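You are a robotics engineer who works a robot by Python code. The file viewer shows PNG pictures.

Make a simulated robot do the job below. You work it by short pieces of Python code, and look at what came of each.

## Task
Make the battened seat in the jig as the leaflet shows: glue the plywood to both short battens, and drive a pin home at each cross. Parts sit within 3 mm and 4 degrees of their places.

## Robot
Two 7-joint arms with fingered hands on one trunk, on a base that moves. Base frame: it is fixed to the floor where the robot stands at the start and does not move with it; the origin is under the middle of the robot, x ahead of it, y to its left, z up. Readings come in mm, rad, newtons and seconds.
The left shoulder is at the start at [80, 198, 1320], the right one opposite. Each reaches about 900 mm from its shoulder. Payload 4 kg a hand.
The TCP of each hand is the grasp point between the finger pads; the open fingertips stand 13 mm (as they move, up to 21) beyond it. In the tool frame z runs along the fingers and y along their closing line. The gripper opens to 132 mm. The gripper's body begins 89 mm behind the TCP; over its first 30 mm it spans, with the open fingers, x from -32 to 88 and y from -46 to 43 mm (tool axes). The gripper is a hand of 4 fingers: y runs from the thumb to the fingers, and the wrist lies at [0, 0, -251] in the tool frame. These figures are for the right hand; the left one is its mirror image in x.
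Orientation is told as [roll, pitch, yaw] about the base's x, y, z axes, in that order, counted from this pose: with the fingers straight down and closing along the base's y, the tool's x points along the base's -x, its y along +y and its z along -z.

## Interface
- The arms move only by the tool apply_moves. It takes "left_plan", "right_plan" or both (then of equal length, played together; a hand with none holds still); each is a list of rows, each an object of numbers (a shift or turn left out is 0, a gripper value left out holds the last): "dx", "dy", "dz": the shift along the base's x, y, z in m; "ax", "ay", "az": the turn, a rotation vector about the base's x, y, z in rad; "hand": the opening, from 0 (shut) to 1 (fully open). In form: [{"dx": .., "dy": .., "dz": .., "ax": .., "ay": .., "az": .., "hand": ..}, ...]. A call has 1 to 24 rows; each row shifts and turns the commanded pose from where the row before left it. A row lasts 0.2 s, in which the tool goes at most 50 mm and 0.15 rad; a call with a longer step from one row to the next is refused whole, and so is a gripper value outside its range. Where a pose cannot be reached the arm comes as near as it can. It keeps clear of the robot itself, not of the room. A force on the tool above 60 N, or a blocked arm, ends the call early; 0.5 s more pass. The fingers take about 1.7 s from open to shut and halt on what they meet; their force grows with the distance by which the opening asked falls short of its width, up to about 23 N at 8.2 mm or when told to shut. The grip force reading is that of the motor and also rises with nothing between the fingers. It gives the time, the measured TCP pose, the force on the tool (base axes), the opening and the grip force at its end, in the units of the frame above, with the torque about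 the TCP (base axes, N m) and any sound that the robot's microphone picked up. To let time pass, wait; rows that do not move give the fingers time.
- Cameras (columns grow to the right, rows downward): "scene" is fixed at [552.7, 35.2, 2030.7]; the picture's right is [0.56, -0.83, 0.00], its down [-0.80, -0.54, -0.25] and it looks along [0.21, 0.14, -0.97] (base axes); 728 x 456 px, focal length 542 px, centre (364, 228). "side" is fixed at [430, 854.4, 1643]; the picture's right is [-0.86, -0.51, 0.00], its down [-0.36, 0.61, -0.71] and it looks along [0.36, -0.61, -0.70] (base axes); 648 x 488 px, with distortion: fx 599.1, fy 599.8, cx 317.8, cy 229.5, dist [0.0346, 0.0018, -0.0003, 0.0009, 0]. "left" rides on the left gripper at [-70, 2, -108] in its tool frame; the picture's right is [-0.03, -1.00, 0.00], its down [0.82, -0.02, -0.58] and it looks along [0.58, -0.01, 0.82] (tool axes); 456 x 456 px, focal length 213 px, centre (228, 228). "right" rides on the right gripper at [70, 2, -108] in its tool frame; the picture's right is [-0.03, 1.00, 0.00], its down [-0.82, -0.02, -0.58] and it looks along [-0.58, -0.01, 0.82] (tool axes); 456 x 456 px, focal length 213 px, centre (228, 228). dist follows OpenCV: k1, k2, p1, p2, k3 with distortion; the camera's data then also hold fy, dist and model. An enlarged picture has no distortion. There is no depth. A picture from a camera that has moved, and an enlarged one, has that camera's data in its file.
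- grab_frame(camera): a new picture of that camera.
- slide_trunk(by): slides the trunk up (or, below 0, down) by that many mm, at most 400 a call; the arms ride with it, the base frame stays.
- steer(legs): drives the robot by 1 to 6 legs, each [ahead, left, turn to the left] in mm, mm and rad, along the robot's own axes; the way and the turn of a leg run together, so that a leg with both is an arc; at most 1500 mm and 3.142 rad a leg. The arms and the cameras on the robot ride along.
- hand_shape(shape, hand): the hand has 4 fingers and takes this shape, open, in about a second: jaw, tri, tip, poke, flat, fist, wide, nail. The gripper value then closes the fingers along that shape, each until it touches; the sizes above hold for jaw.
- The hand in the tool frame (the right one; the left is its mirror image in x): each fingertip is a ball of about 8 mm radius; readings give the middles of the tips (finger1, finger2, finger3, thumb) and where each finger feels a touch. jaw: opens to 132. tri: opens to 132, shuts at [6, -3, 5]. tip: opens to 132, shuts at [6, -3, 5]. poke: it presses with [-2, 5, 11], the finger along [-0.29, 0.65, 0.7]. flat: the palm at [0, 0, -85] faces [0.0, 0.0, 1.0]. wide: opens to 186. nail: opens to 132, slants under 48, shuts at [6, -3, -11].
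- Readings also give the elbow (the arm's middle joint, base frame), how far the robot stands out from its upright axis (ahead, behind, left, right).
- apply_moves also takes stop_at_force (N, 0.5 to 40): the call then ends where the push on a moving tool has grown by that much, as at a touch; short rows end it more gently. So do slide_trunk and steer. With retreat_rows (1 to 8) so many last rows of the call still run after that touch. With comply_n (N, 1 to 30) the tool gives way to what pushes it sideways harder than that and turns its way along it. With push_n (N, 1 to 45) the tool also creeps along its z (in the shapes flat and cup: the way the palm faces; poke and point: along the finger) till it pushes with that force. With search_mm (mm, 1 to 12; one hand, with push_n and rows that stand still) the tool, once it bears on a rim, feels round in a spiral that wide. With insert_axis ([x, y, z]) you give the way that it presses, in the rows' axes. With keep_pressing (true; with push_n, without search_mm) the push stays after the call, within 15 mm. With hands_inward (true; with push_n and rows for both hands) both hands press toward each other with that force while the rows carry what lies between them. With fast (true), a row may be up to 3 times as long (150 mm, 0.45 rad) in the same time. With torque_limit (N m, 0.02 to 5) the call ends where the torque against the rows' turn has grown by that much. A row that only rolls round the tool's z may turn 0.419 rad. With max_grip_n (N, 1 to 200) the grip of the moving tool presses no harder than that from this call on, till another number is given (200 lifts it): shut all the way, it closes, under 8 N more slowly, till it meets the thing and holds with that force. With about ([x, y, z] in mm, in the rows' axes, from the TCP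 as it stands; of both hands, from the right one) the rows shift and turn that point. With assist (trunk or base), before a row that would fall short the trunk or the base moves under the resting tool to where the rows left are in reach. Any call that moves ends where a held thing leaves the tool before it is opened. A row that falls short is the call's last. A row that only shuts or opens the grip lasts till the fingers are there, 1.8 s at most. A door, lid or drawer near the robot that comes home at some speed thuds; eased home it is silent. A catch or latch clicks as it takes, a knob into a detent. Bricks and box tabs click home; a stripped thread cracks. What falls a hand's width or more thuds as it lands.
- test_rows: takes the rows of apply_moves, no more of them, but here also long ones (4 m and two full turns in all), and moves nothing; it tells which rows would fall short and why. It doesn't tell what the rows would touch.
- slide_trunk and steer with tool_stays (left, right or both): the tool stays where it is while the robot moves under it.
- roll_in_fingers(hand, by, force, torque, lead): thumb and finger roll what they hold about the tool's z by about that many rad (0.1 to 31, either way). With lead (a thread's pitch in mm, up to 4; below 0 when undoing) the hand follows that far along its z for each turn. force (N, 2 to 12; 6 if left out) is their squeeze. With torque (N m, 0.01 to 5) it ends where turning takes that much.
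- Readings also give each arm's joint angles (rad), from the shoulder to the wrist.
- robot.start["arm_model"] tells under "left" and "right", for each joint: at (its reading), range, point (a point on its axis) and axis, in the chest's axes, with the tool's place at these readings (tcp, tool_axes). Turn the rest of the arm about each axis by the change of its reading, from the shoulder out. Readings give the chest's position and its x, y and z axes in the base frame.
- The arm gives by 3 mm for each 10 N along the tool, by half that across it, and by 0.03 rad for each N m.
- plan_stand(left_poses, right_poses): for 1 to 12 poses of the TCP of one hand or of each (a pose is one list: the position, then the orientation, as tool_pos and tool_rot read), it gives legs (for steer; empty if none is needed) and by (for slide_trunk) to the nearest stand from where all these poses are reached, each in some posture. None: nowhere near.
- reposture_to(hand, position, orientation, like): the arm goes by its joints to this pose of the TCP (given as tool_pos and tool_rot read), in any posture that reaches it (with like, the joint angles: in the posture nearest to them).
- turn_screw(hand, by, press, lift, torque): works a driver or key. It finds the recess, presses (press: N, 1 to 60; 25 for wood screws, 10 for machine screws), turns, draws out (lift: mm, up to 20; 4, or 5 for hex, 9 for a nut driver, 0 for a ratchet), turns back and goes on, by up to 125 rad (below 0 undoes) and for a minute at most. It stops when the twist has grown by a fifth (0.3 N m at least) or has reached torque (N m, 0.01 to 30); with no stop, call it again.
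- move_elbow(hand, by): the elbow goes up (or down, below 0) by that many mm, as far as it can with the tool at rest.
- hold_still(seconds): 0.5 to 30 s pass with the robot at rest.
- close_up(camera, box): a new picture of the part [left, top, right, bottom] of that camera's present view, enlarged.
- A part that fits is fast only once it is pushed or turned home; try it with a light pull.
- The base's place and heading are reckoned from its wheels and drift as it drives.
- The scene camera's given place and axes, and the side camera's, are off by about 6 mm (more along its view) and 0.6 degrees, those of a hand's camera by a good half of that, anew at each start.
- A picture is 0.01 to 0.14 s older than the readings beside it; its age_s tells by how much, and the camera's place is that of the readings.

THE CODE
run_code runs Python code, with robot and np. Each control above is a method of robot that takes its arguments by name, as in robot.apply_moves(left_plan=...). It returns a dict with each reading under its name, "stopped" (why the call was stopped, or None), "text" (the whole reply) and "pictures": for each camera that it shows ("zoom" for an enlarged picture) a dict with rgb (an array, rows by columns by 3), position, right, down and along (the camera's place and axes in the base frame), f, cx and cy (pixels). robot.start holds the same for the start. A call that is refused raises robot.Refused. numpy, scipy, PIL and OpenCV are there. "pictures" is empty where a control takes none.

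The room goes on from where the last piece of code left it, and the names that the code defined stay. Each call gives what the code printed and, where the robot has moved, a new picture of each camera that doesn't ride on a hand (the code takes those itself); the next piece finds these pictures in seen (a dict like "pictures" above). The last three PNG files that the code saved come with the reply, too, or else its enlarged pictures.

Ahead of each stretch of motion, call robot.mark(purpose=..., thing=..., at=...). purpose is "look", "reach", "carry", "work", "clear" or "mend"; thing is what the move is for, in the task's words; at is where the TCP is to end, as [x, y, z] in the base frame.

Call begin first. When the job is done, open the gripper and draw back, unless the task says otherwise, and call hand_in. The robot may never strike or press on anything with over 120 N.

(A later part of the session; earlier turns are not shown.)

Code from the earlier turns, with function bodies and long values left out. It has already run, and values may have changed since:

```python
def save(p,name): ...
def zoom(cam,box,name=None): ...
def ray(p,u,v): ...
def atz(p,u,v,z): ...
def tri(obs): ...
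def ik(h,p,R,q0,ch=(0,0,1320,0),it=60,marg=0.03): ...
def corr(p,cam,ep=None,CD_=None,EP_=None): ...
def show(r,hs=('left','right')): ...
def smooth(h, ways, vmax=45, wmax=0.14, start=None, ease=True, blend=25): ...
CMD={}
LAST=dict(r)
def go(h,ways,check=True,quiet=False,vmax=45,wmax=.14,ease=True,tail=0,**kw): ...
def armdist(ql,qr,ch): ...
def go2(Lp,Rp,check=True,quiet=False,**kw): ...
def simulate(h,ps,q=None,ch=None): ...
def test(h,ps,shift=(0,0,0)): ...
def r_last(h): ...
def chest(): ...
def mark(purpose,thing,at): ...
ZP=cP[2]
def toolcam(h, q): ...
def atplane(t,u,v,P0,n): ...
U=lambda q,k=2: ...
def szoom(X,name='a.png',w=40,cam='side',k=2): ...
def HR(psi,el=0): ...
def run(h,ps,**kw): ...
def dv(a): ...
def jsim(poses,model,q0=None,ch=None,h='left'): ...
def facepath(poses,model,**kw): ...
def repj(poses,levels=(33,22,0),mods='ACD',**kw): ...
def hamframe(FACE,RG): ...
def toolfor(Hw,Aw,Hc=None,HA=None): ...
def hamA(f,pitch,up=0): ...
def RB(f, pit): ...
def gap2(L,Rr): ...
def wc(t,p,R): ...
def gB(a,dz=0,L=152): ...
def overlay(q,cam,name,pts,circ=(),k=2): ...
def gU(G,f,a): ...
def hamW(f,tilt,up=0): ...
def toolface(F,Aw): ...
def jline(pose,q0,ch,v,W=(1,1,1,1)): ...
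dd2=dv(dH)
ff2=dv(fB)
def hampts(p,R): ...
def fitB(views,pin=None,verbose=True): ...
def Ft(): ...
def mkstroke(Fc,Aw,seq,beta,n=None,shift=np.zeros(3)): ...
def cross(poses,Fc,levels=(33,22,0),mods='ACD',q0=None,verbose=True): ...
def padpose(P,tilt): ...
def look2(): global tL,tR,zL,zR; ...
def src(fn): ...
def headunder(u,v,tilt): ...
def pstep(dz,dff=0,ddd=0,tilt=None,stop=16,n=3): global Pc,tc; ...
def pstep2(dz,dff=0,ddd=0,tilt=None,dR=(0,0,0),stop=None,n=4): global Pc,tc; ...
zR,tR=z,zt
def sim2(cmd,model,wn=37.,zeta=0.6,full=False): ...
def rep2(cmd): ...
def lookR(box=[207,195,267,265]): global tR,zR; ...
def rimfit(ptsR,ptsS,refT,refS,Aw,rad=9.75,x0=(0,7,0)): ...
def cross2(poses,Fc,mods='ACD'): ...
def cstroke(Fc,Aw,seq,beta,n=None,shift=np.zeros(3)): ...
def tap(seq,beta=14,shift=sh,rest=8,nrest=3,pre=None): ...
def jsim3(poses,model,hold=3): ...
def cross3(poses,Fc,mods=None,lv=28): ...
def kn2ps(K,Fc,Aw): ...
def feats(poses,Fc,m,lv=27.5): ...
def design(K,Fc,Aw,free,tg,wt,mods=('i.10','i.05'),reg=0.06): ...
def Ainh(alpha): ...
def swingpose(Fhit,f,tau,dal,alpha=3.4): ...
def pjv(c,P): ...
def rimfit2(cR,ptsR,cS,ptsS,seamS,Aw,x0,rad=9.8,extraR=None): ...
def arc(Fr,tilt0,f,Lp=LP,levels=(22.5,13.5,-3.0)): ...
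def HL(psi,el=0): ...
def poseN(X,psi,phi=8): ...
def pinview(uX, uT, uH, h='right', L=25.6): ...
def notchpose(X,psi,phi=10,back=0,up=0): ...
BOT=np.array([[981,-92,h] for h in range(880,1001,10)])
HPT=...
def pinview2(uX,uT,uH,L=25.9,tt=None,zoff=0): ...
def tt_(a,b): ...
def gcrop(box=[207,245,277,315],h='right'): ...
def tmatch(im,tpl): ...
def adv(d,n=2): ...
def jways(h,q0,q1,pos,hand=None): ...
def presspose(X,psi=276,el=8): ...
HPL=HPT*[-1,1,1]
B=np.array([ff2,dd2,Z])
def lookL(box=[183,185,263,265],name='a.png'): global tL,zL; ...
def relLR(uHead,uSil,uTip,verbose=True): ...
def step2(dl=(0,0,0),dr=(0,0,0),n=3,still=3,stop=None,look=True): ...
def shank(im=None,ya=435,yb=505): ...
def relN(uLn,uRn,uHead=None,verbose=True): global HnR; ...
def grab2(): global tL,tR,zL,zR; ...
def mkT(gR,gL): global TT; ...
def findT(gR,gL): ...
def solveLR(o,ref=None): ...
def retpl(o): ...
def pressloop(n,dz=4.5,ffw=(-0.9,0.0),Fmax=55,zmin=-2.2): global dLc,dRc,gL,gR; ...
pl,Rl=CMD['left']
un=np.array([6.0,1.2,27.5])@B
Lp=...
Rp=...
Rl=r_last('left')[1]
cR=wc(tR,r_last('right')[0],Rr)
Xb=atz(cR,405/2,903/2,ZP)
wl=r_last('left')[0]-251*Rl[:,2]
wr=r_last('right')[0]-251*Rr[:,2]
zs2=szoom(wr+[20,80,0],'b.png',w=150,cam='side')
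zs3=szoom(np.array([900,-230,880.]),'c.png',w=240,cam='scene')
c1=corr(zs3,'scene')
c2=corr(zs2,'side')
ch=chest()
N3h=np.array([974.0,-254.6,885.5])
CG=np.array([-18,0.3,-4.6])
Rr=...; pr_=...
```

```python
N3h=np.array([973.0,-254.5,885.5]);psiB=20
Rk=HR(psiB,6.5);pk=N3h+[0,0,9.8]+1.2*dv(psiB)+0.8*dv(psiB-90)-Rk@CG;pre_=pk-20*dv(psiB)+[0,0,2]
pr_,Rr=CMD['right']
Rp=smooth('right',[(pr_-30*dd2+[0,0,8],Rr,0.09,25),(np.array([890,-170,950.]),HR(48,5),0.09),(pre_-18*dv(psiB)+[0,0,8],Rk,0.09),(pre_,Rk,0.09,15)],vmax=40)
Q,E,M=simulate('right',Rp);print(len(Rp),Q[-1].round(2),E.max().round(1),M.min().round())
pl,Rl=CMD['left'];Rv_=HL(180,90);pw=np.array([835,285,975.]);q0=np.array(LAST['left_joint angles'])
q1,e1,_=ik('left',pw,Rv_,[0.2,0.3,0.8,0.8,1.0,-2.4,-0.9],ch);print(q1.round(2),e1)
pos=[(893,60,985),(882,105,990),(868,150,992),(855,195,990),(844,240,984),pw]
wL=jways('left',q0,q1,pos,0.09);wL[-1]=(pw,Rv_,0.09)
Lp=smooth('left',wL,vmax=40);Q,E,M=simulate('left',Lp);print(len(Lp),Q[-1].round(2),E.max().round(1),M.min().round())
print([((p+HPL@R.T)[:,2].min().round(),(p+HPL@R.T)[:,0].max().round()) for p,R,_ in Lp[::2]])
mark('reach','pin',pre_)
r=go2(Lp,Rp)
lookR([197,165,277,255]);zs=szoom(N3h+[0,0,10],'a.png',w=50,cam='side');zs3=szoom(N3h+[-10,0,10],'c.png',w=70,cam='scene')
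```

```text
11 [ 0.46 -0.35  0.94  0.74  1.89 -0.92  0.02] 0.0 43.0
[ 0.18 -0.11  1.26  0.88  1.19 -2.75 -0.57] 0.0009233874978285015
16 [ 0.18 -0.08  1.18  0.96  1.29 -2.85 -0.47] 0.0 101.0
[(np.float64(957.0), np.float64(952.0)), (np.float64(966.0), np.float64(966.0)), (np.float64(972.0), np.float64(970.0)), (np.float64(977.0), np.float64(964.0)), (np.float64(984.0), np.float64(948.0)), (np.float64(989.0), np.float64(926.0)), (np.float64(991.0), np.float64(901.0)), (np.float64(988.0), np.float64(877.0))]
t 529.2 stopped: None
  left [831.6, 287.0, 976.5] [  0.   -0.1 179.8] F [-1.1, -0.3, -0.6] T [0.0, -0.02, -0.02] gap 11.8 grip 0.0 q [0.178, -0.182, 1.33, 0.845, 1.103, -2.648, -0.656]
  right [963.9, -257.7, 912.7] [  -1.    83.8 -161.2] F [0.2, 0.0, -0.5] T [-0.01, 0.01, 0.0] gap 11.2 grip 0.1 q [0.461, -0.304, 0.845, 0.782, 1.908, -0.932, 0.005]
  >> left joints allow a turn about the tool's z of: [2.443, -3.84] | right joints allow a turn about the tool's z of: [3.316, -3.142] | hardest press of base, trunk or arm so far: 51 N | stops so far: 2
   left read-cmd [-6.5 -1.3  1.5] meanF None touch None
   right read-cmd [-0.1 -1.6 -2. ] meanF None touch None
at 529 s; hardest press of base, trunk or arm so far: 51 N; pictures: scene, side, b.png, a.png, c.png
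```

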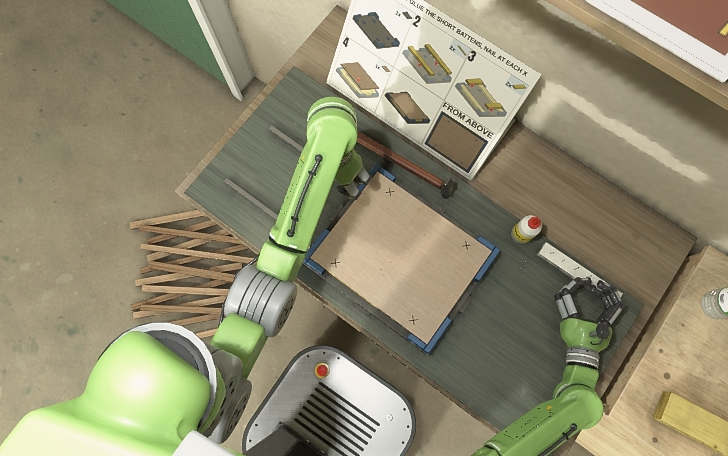

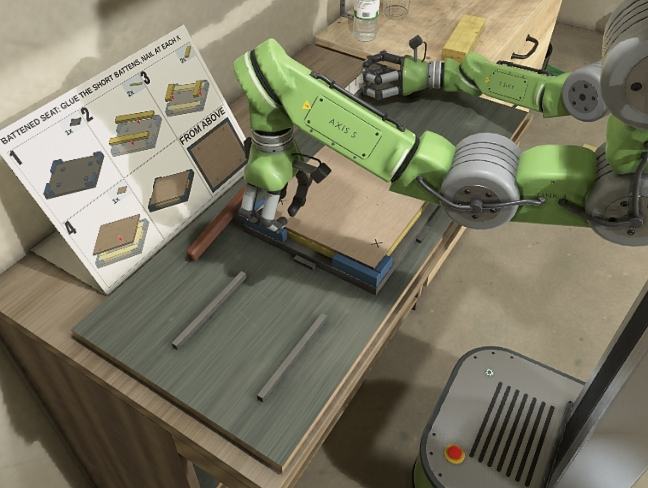

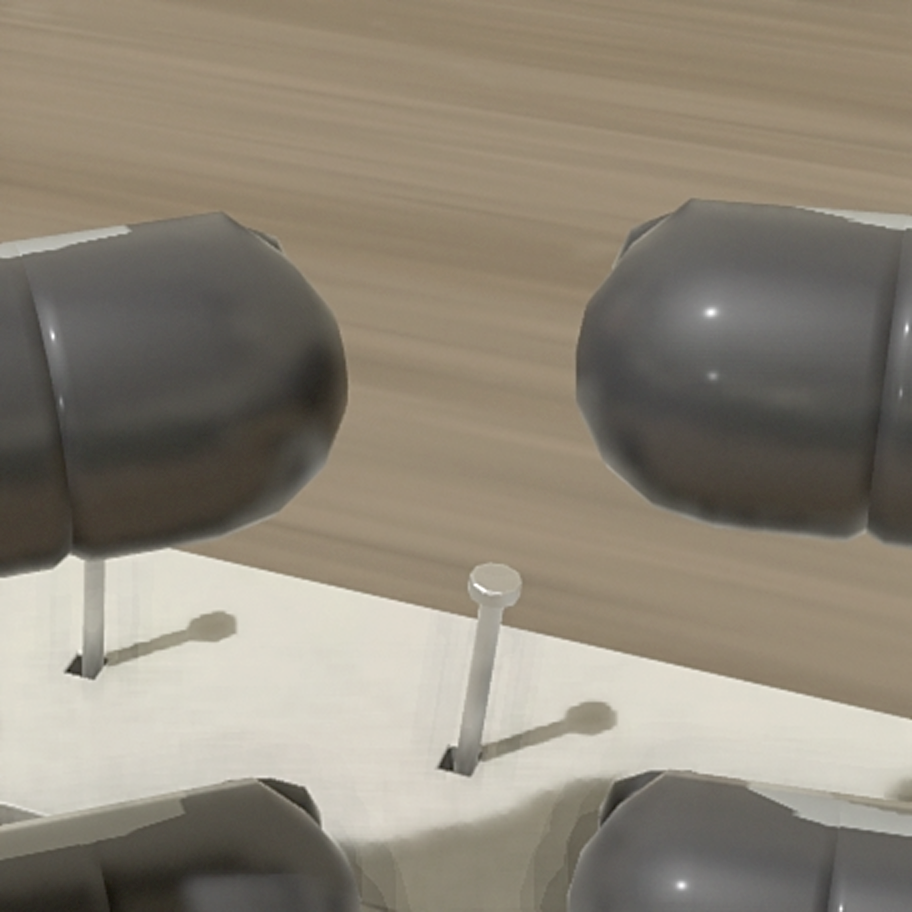

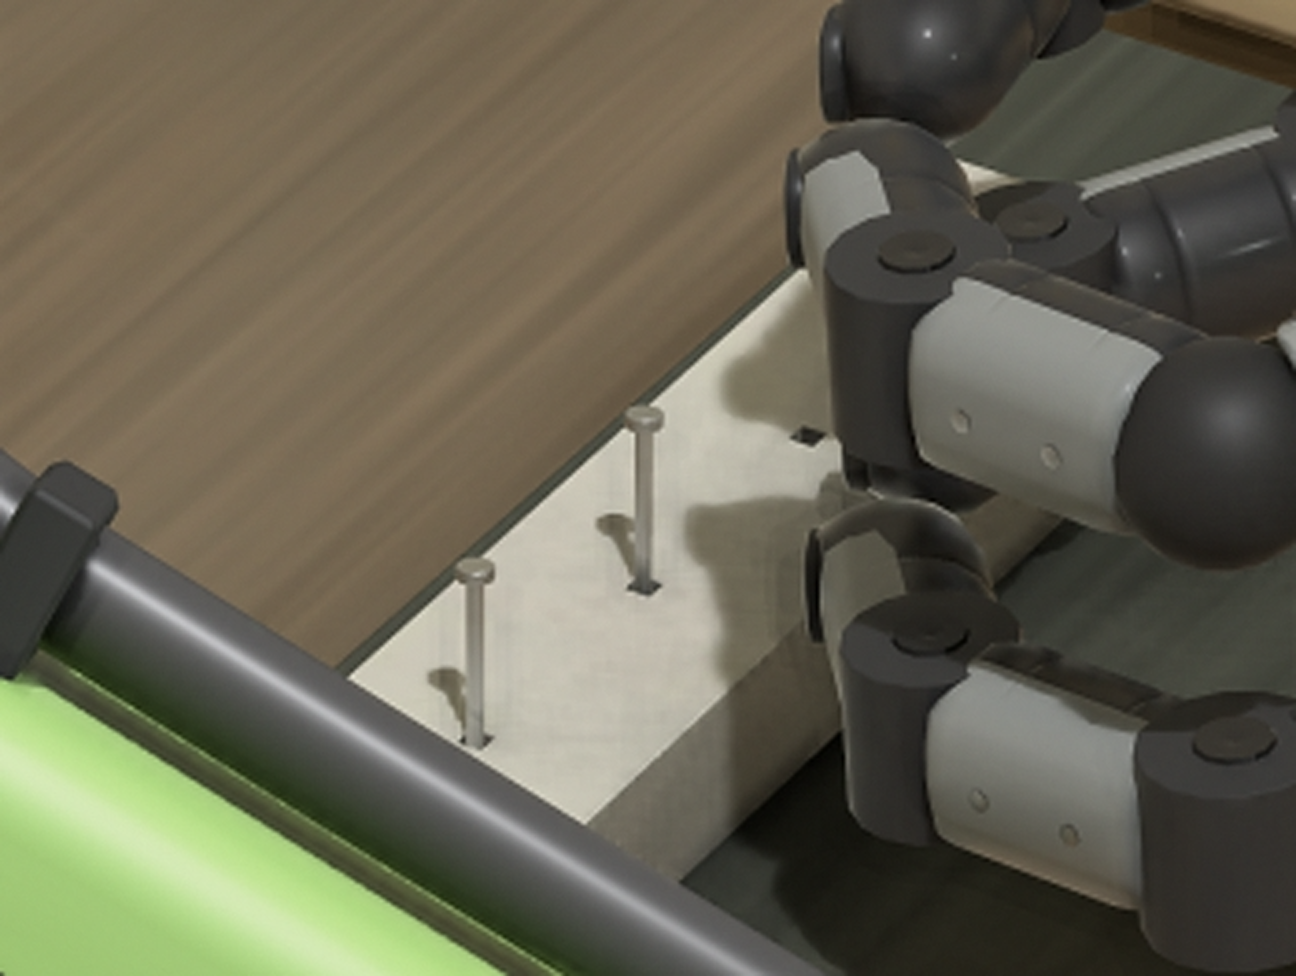

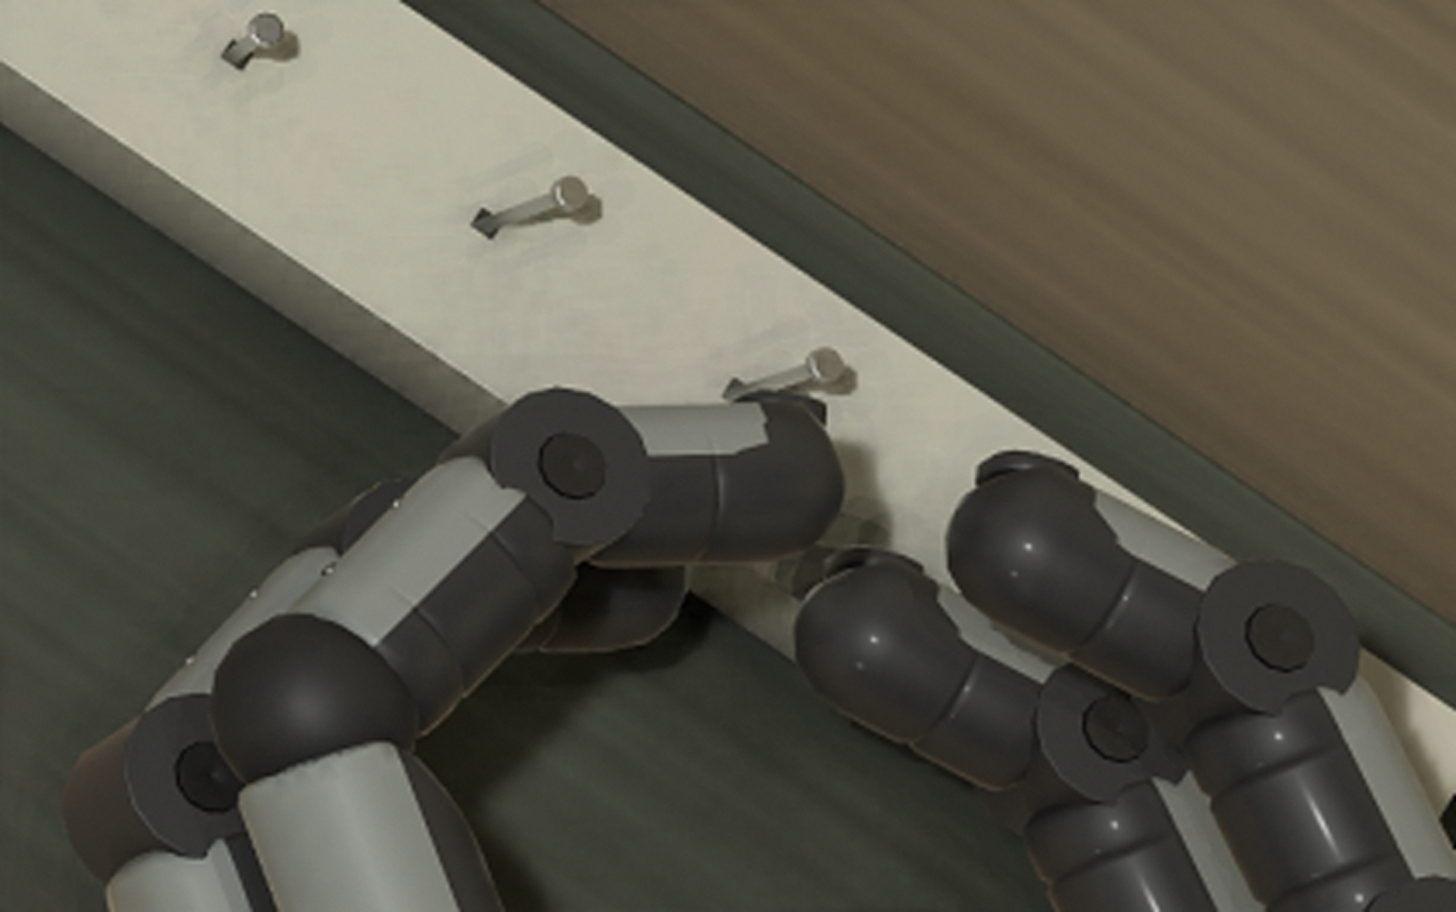

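```python
Rr=r_last('right')[1];prr=r_last('right')[0];c2=corr(zs,'side');c1=corr(zs3,'scene')
for zo in(-1.5,0,1.5,3):
    c=wc(tR,prr+[0,0,zo],Rr);a=atz(c,459/2,760/2,885.5);b=atz(c,87/2,664/2,885.5);print(zo,a.round(1),np.linalg.norm(a-b).round(2),(Rr.T@(a-prr-[0,0,zo])).round(1))
def relP(sa,sb,pa,pb):
    A,_=tri([(c1,sa[0]/2,sa[1]/2),(c2,pa[0]/2,pa[1]/2)]);Bq,e_=tri([(c1,sb[0]/2,sb[1]/2),(c2,pb[0]/2,pb[1]/2)]);return A,Bq,e_
Hh_,Hub,e_=relP((738,390),(571,465),(645,587),(915,250));print(Hh_.round(1),(Rr.T@(Hub-prr)).round(1),e_)
Nh_,_=tri([(c1,825/2,366/2),(c2,645/2,416/2)]);print('head-hole',(Nh_-Hh_).round(2))
# same hub cap seen by the hand camera gives its tool position
q=zoom('right',[150,150,310,310]);save(U(q),'a.png');tq=toolcam('right',q)
print(LAST['right_fingertips'])
```

```text
-1.5 [ 971.1 -258.4  885.5] 29.18 [-24.5   1.   12.4]
0 [ 972.5 -257.9  885.5] 29.59 [-25.8   1.   14.1]
1.5 [ 973.9 -257.4  885.5] 30.01 [-27.1   1.1  15.8]
3 [ 975.4 -256.9  885.5] 30.42 [-28.5   1.1  17.4]
[ 973.  -254.7  885.4] [ 28.  -37.2 -16.4] [0.05996057537311401, 0.05996057537316811]
head-hole [ 1.63 -2.13 15.7 ]
[[17.7, 13.4, -10.9], [-18.4, 14.4, -10.8], [-17.3, -14.3, -11.6], [17.7, -13.3, -10.5]]
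at 529 s; hardest press of base, trunk or arm so far: 51 N; pictures: a.png
```

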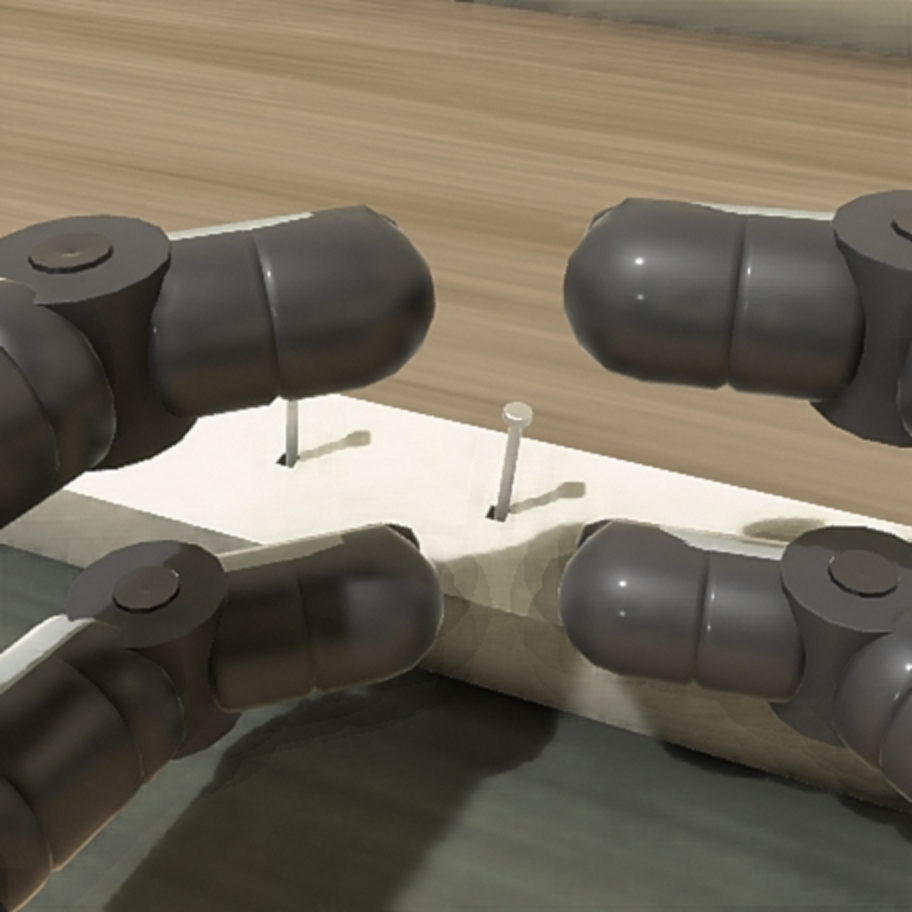

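```python
cap=atplane(tq,71/2,253/2,[28.8,0,0],np.array([1.,0,0]));print('cap in tool',cap.round(1))
ht=Rr.T@(Hh_-Hub)+cap;print('hole in tool by fixed cams',ht.round(1))
hole_t=np.array([-26.9,1.0,15.5])
hole_t=(hole_t+ht)/2;hole_t[1]=1.0
# want: cage point 9.6 above the hole, 1.0 ahead, 0.7 to the right
want=Rr@hole_t+[0,0,9.6]+1.0*dv(psiB)+0.7*dv(psiB-90)-Rr@np.array([-18,0.6,-4.6]);print(want.round(1))
pr_,Rk=CMD['right'];tr=pr_+want
mark('reach','pin',tr)
r=go('right',[(tr-4*dv(psiB),Rk,0.09,8),(tr,Rk,0.09,4)],tail=1,check=False)
lookR([207,215,267,285]);zs=szoom(N3h+[0,0,10],'a.png',w=40,cam='side')
```

```text
cap in tool [ 28.8 -32.1 -21.7]
hole in tool by fixed cams [-25.    3.3  10.4]
[16.9  5.  -0.2]
t 530.3 stopped: None
  right [982.1, -253.1, 914.2] [  -1.    83.8 -161.1] F [0.2, -0.3, -0.4] T [0.0, 0.01, 0.04] gap 11.2 grip 0.1 q [0.428, -0.243, 0.813, 0.749, 1.911, -0.895, -0.012]
  >> right joints allow a turn about the tool's z of: [3.316, -3.142] | hardest press of base, trunk or arm so far: 51 N | stops so far: 2
  cmd [ 978.6 -254.2  914.5] read-cmd [ 1.2 -2.  -0.3] cam-cmd [-0.4 -1.3 -0.1] [ 0.22 -0.11  0.08] meanF None
at 530 s; hardest press of base, trunk or arm so far: 51 N; pictures: scene, side, b.png, a.png
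```

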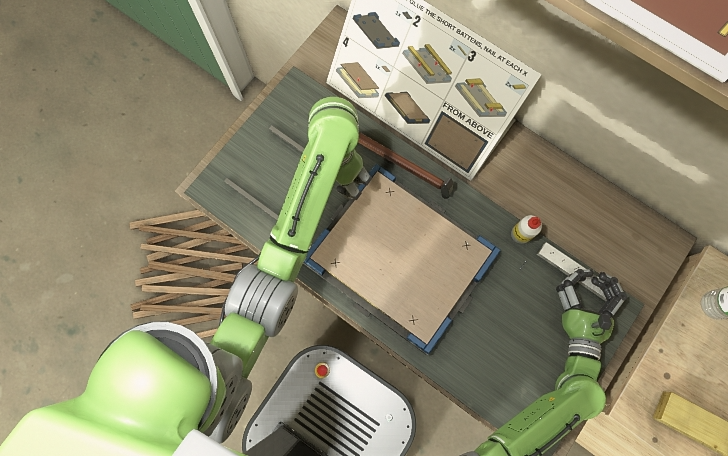

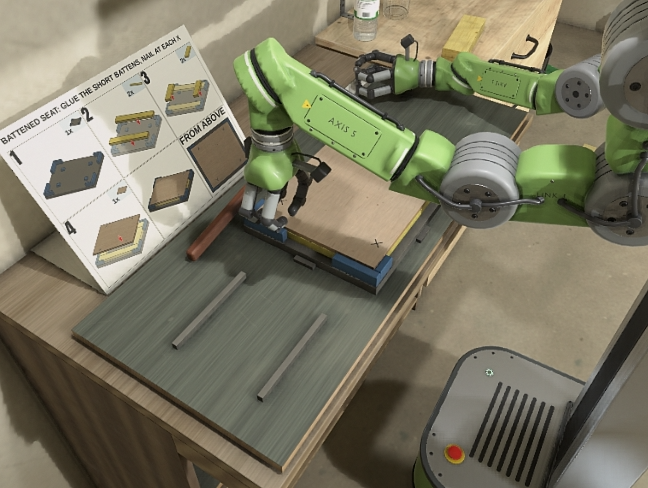

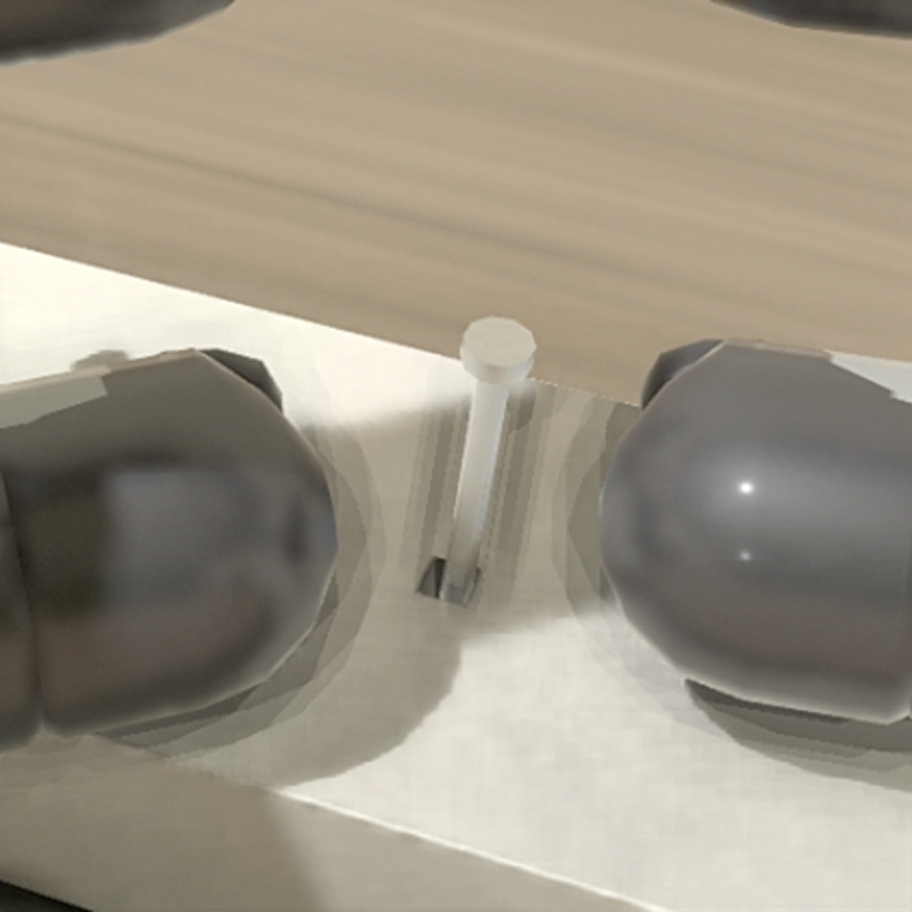

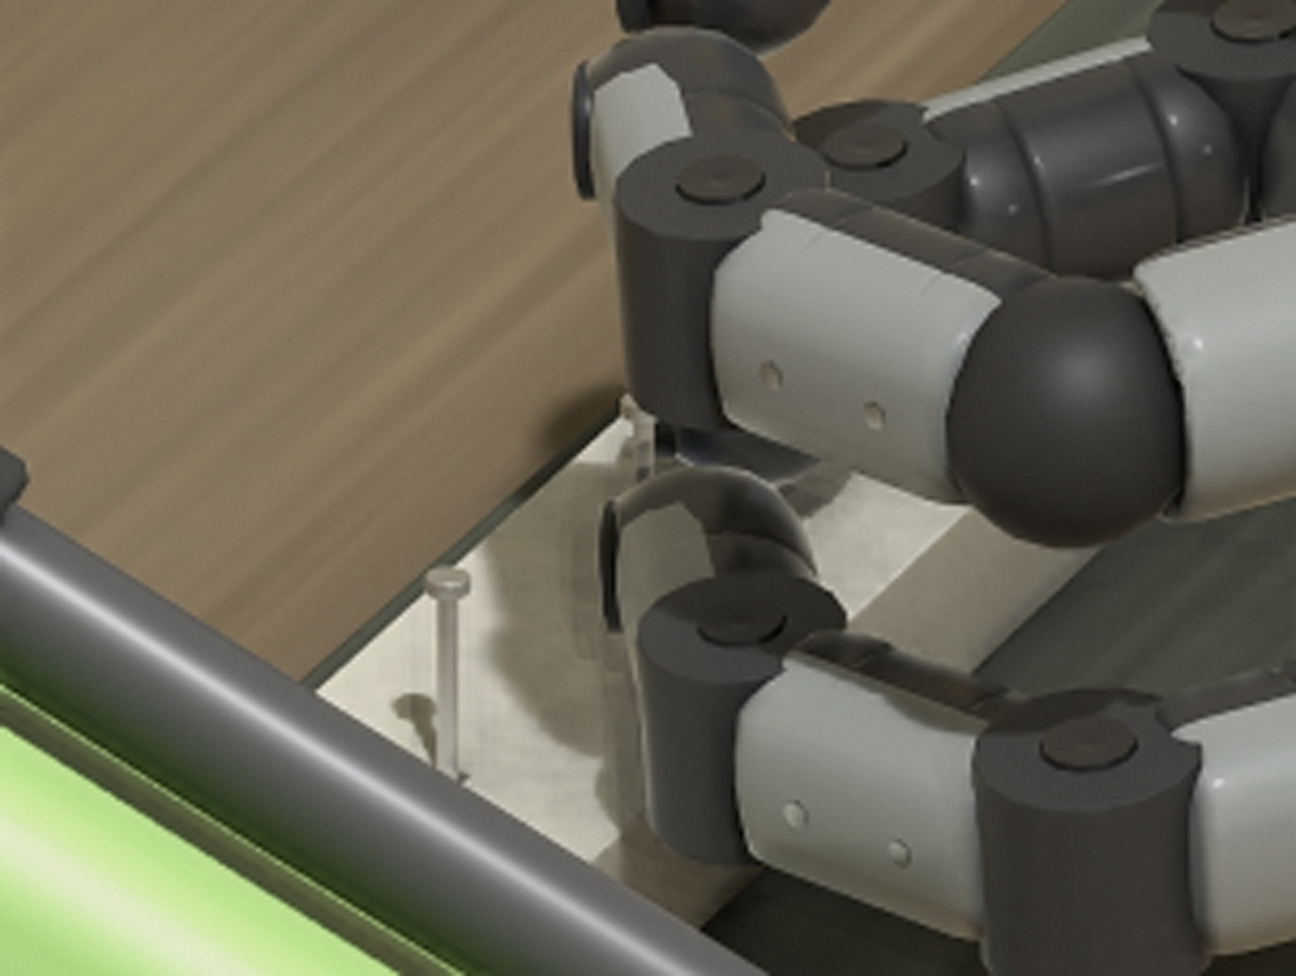

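```python
Rr=r_last('right')[1];prr2=r_last('right')[0]
for zo in(-1,0,1,2):
    c=wc(tR,prr2+[0,0,zo],Rr);a=atz(c,462/2,588/2,885.5);hh=atz(c,498/2,343/2,901.3);at=Rr.T@(a-prr2-[0,0,zo]);ht=Rr.T@(hh-prr2-[0,0,zo])
    print(zo,'base',at.round(1),'head',ht.round(1),'at cage',(at+(ht-at)*(-18-at[0])/(ht[0]-at[0])).round(1),'len',np.linalg.norm(hh-a).round(1))
```

```text
-1 base [-28.3   0.5  -3.9] head [-12.4   2.3  -4.1] at cage [-18.    1.7  -4. ] len 16.0
0 base [-29.2   0.5  -2.9] head [-13.3   2.3  -3. ] at cage [-18.    1.8  -3. ] len 16.0
1 base [-30.1   0.5  -2. ] head [-14.2   2.4  -1.9] at cage [-18.    1.9  -2. ] len 16.0
2 base [-31.    0.6  -1.1] head [-15.1   2.4  -0.8] at cage [-18.    2.1  -0.9] len 16.0
at 530 s; hardest press of base, trunk or arm so far: 51 N; pictures: none, as the robot has not moved
```

```python
pr_,Rk=CMD['right'];tr=pr_+Rk@np.array([-1.8,0.6,1.7])
mark('reach','pin',tr)
r=run('right',[(tr,Rk,0.09),(tr,Rk,0.09)])
r=robot.apply_moves(right_plan=[{'hand':0.0},{},{}],max_grip_n=5);show(r,('right',));print(r['right_fingertips'],r.get('right_touch'),r.get('right_mean force'))
lookR([207,215,267,285]);zs=szoom(N3h+[0,0,10],'a.png',w=40,cam='side')
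```

```text
t 531.1 stopped: None
  right [982.9, -253.8, 911.5] [  -1.2   83.5 -161.4] F [-0.4, -0.2, -0.1] T [0.04, 0.02, -0.04] gap 11.2 grip 0.0 q [0.428, -0.229, 0.801, 0.742, 1.918, -0.895, -0.021]
  >> right joints allow a turn about the tool's z of: [3.316, -3.142] | hardest press of base, trunk or arm so far: 51 N | stops so far: 2
 tips [[17.7, 13.4, -10.9], [-18.4, 14.4, -10.8], [-17.3, -14.3, -11.6], [17.7, -13.3, -10.5]] touch None meanF None
t 532.4 stopped: None
  right [983.1, -253.7, 911.7] [  -1.1   83.7 -161.2] F [1.3, 0.9, -0.4] T [0.01, -0.03, 0.03] gap 0.0 grip 4.7 q [0.428, -0.229, 0.801, 0.742, 1.918, -0.895, -0.023]
  >> right joints allow a turn about the tool's z of: [3.316, -3.142] | hardest press of base, trunk or arm so far: 51 N | stops so far: 2
[[18.1, 5.4, -10.7], [-17.3, 6.4, -11.5], [-18.3, -6.0, -11.5], [19.1, -7.0, -12.2]] [None, [-17.3, -0.4, -5.3], [-20.3, 0.1, -4.5], None] [0.06, 0.09, 0.14]
at 532 s; hardest press of base, trunk or arm so far: 51 N; pictures: scene, side, b.png, a.png
```

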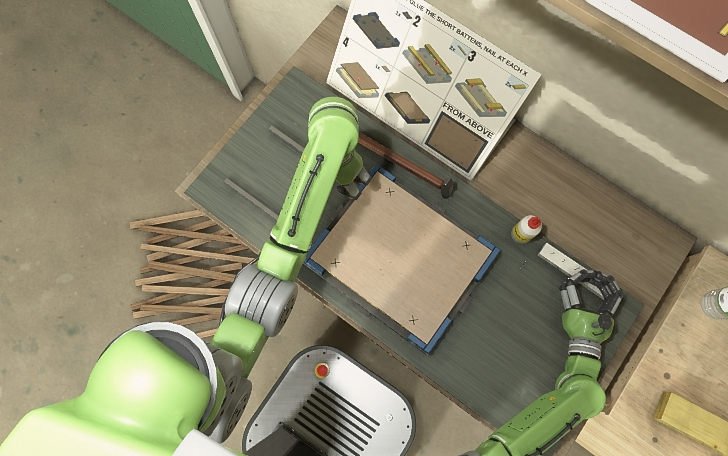

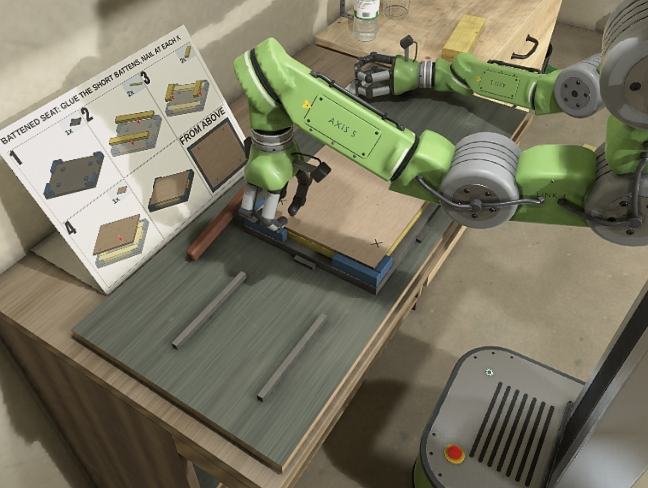

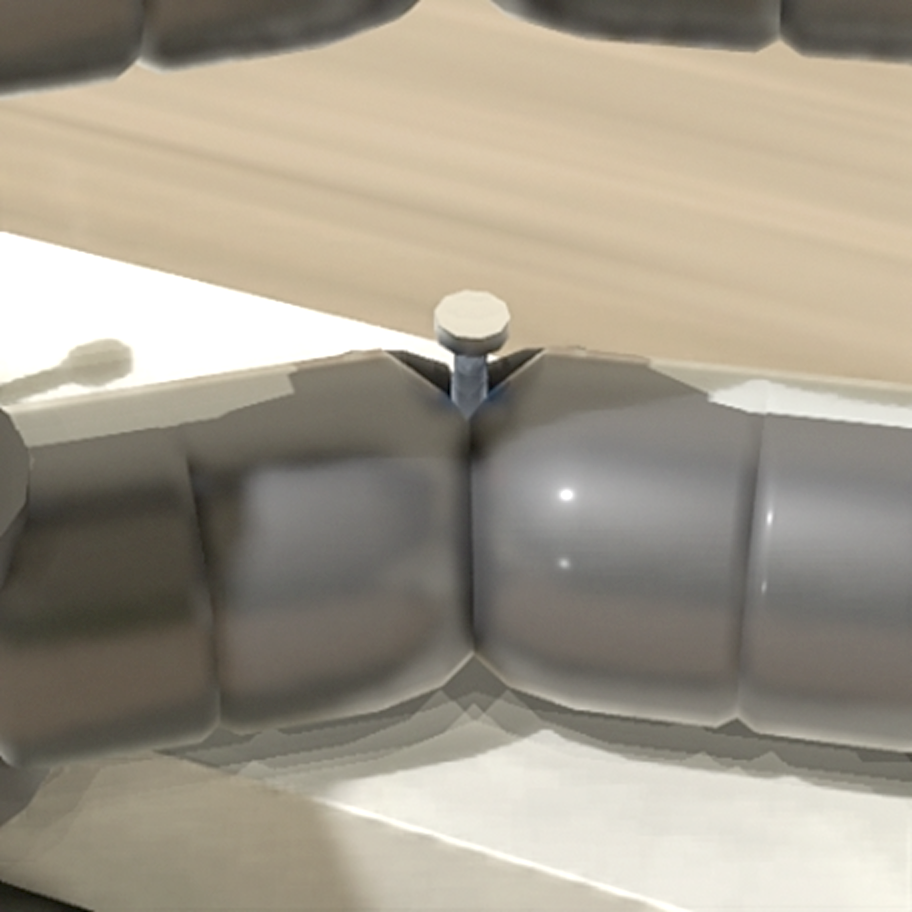

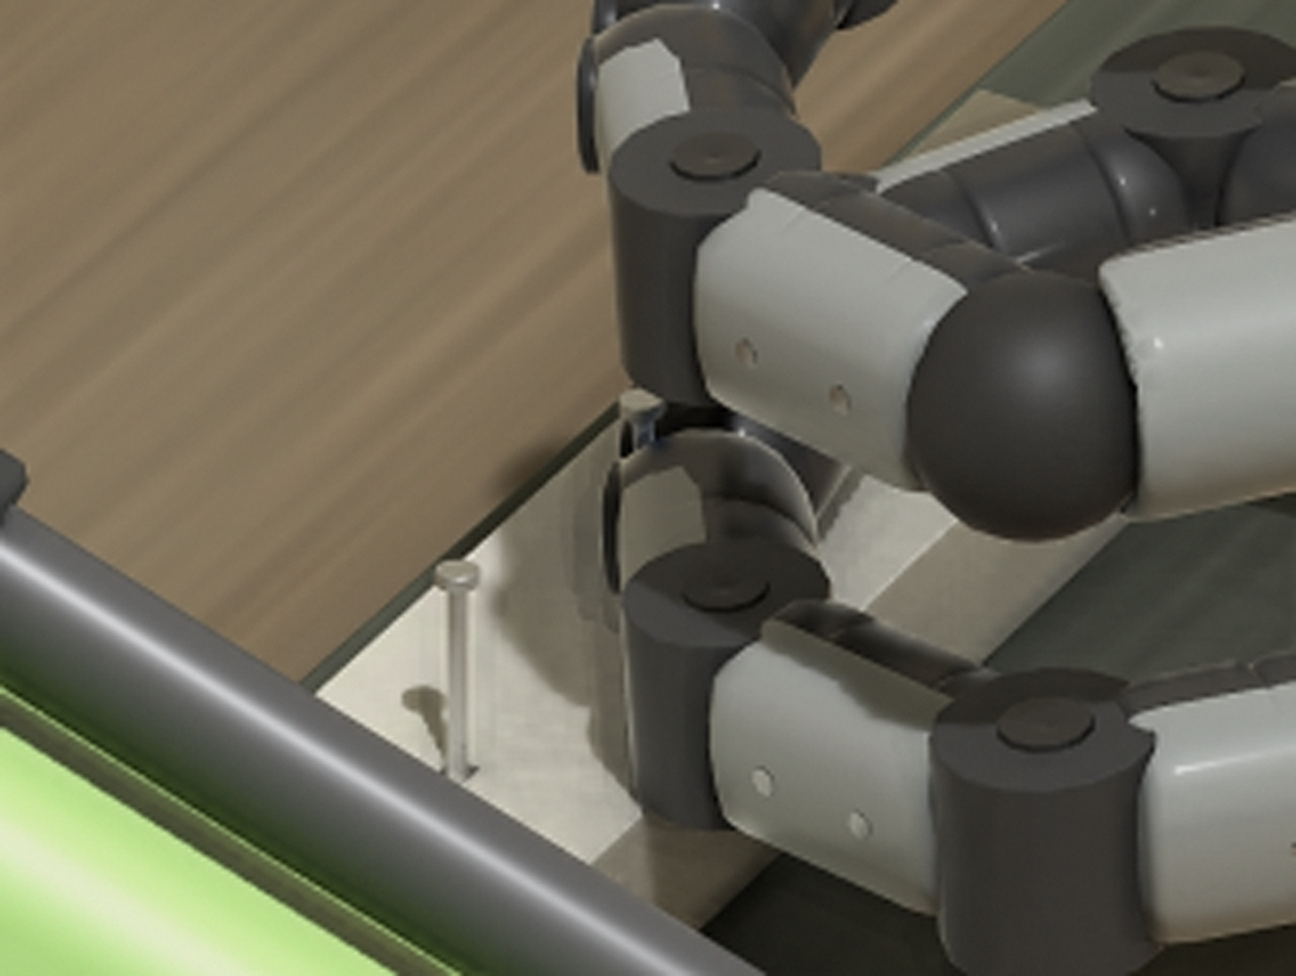

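```python
pr_,Rk=CMD['right'];ch=chest()
mark('carry','pin',[805,110,914])
r=run('right',[(pr_+Rk[:,0]*d,Rk,0.0) for d in(2,6,11,16)],max_grip_n=11,stop_at_force=6)
lookR([207,215,267,285]);print(atplane(tR,472/2,316/2,[0,0,-4.0],np.array([0,0,1.])))
pr_,Rk=CMD['right'];RvR=HR(180,90);pd=np.array([805,110,911.0]);q0=np.array(LAST['right_joint angles'])
q1,e1,_=ik('right',pd+[0,0,10],RvR,[-0.6,0.19,0.78,0.93,0.96,-2.46,-0.2],ch);print(q1.round(2),e1)
pos=[(955,-250,950),(915,-220,975),(880,-170,992),(850,-110,998),(828,-45,995),(815,20,982),(808,80,955),pd+[0,0,10]]
wR=jways('right',q0,q1,pos,0.0);wR[-1]=(pd+[0,0,10],RvR,0.0,25)
Rp=smooth('right',wR,vmax=42);Q,E,M=simulate('right',Rp);print(len(Rp),Q[-1].round(2),E.max().round(1),M.min().round())
for (p,R,_),q in list(zip(Rp,Q))[::2]:
    W=p+HPT@R.T;print(p.round(),'low',W[:,2].min().round(),'bottle',np.linalg.norm(W[:,None]-BOT[None],axis=2).min().round(),'wrist',(p-251*R[:,2]).round(),q.round(2))
print(test('right',Rp[::-1][::2][::-1])['text'][:80])
ql=np.array(LAST['left_joint angles']);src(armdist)
```

```text
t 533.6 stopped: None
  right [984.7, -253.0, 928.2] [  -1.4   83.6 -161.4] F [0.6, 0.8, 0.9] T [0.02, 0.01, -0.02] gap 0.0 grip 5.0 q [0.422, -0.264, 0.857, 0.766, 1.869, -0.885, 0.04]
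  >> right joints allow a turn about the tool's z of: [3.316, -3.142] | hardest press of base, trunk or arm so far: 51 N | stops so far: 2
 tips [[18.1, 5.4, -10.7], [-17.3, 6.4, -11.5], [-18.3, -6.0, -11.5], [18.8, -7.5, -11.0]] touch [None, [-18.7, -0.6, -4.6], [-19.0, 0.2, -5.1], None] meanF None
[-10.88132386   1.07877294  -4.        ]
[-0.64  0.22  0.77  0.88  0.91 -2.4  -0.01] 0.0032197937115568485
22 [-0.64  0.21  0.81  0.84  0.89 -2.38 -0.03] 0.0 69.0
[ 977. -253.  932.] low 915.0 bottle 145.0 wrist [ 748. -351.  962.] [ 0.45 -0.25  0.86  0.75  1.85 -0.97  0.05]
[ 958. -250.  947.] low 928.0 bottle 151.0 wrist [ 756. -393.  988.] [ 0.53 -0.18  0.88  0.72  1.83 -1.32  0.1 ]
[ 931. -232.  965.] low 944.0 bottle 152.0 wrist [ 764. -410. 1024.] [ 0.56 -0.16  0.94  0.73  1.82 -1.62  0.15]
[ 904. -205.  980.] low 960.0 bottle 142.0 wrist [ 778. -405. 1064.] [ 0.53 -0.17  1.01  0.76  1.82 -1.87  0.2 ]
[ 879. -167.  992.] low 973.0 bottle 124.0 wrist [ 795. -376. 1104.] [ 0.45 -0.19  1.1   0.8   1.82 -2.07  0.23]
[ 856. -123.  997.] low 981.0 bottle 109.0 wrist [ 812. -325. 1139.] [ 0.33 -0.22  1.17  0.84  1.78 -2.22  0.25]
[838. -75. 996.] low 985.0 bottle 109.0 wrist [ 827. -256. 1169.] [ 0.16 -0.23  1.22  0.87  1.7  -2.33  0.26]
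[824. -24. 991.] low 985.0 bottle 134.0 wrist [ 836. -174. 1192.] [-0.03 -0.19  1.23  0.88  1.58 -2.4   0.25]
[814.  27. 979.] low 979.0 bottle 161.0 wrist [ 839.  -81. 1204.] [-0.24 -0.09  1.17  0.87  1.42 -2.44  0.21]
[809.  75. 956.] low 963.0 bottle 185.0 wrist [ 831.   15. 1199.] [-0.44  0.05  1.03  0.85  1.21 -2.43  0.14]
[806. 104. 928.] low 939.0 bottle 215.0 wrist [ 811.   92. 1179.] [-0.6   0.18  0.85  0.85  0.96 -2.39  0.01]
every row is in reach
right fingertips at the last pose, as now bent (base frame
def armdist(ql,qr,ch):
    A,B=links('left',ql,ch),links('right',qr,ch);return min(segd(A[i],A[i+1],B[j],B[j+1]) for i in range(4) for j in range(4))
at 534 s; hardest press of base, trunk or arm so far: 51 N; pictures: scene, side, b.png
```

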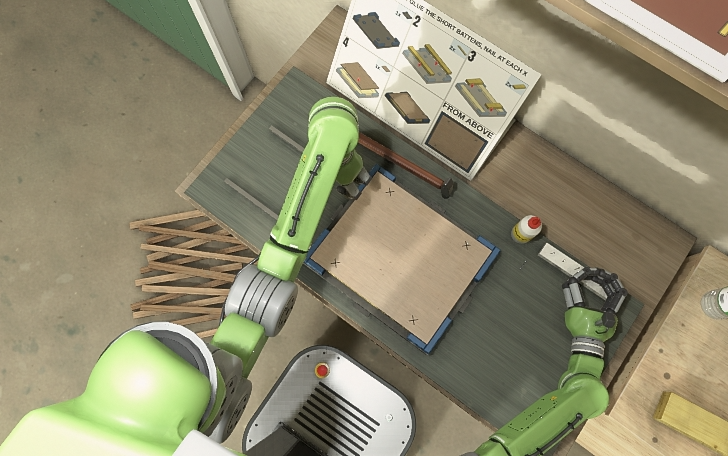

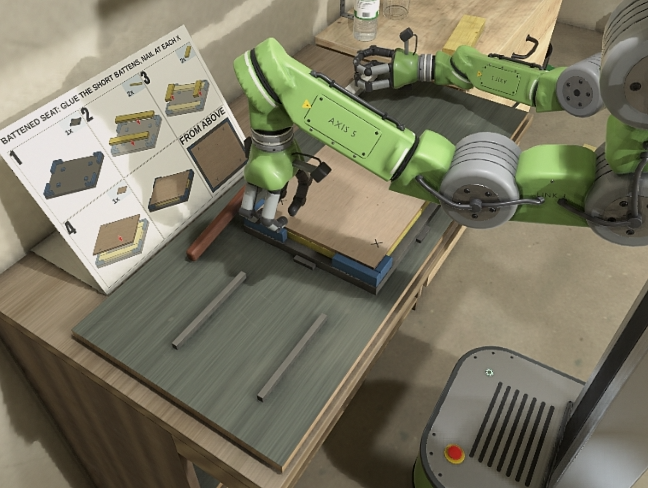

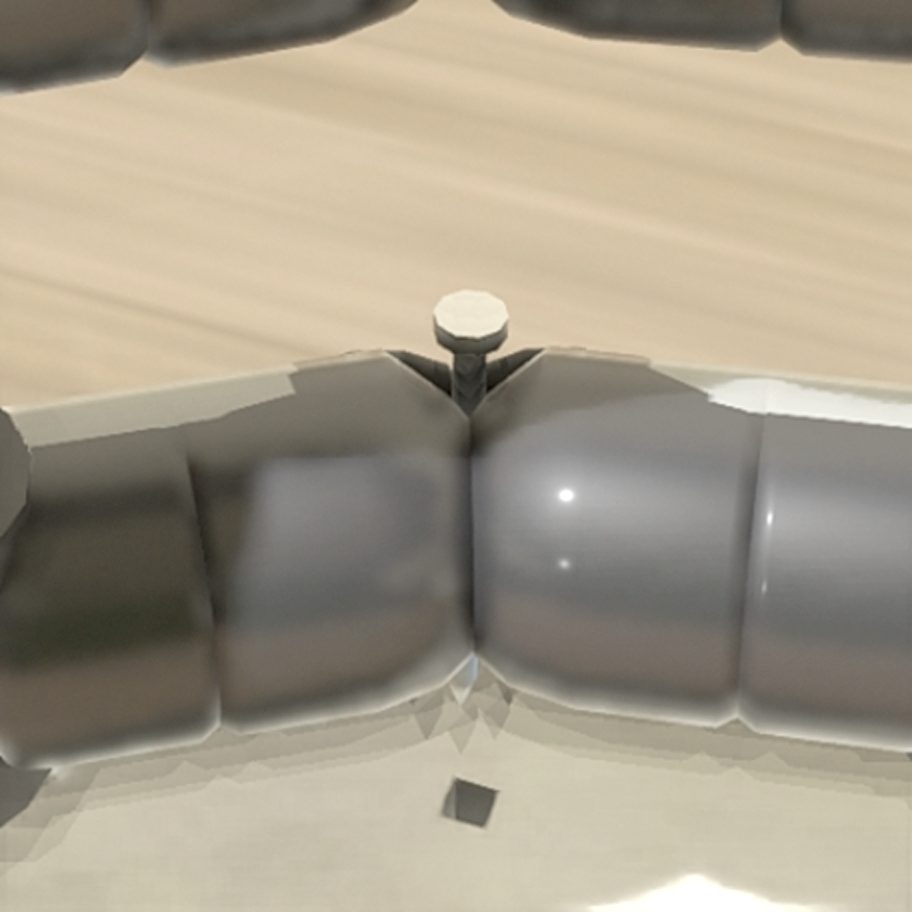

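```python
pos=[(945,-215,965),(900,-175,990),(868,-130,1000),(845,-85,1000),(828,-35,995),(815,25,982),(808,80,955),pd+[0,0,10]]
wR=jways('right',q0,q1,pos,0.0);wR[-1]=(pd+[0,0,6],RvR,0.0,22)
Rp=smooth('right',wR,vmax=42);Q,E,M=simulate('right',Rp);print(len(Rp),Q[-1].round(2),E.max().round(1),M.min().round(),'armdist',min(armdist(ql,q,ch) for q in Q))
print([(p-251*R[:,2]).round()[1:].tolist() for p,R,_ in Rp[:8]],min(np.linalg.norm((p+HPT@R.T)[:,None]-BOT[None],axis=2).min() for p,R,_ in Rp))
assert min(armdist(ql,q,ch) for q in Q)>130
mark('carry','pin',pd)
r=run('right',Rp)
r=run('right',[(pd+[0,0,6-1.5*k],RvR,0.0) for k in range(1,6)],stop_at_force=1.5)
lookR([197,205,277,285])
```

```text
22 [-0.64  0.2   0.82  0.82  0.87 -2.35 -0.05] 0.0 56.0 armdist 172.22006985262226
[[-344.0, 965.0], [-354.0, 982.0], [-362.0, 1001.0], [-367.0, 1020.0], [-369.0, 1039.0], [-368.0, 1059.0], [-361.0, 1077.0], [-351.0, 1094.0]] 105.4957317021497
t 538.6 stopped: None
  right [809.0, 113.0, 916.5] [ 0.1  0.5 -0.1] F [-0.1, 0.6, 0.2] T [0.0, 0.01, -0.02] gap 0.0 grip 4.7 q [-0.637, 0.182, 0.864, 0.785, 0.857, -2.318, -0.073]
  >> right joints allow a turn about the tool's z of: [3.316, -3.142] | hardest press of base, trunk or arm so far: 51 N | stops so far: 2
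 tips [[18.1, 5.4, -10.7], [-17.3, 6.4, -11.5], [-18.3, -6.0, -11.5], [18.8, -7.5, -11.0]] touch [None, [-17.8, 0.2, -4.1], [-19.0, 0.3, -4.2], None] meanF None
t 540.3 stopped: stopped in row 5 (right hand): the force on the tool changed by as much as was asked; the commanded pose now lies on the row's line, as far along as the tool got
  right [806.3, 112.8, 911.4] [ 0.2  0.5 -0.1] F [-0.3, 0.1, 0.1] T [0.01, 0.0, -0.01] gap 0.0 grip 4.6 q [-0.637, 0.18, 0.852, 0.791, 0.845, -2.297, -0.086]
  >> right joints allow a turn about the tool's z of: [3.316, -3.142] | hardest press of base, trunk or arm so far: 51 N | stops so far: 2 | stopped in row 5 (right hand): the force on the tool changed by as much as was asked; the commanded pose now lies on the row's line, as far along as the tool got
 tips [[18.1, 5.4, -10.7], [-17.3, 6.4, -11.5], [-18.3, -6.0, -11.5], [18.8, -7.5, -11.0]] touch [None, [-18.4, -0.5, -3.6], [-18.9, 0.4, -4.5], None] meanF None
at 540 s; hardest press of base, trunk or arm so far: 51 N; pictures: scene, side, b.png
```

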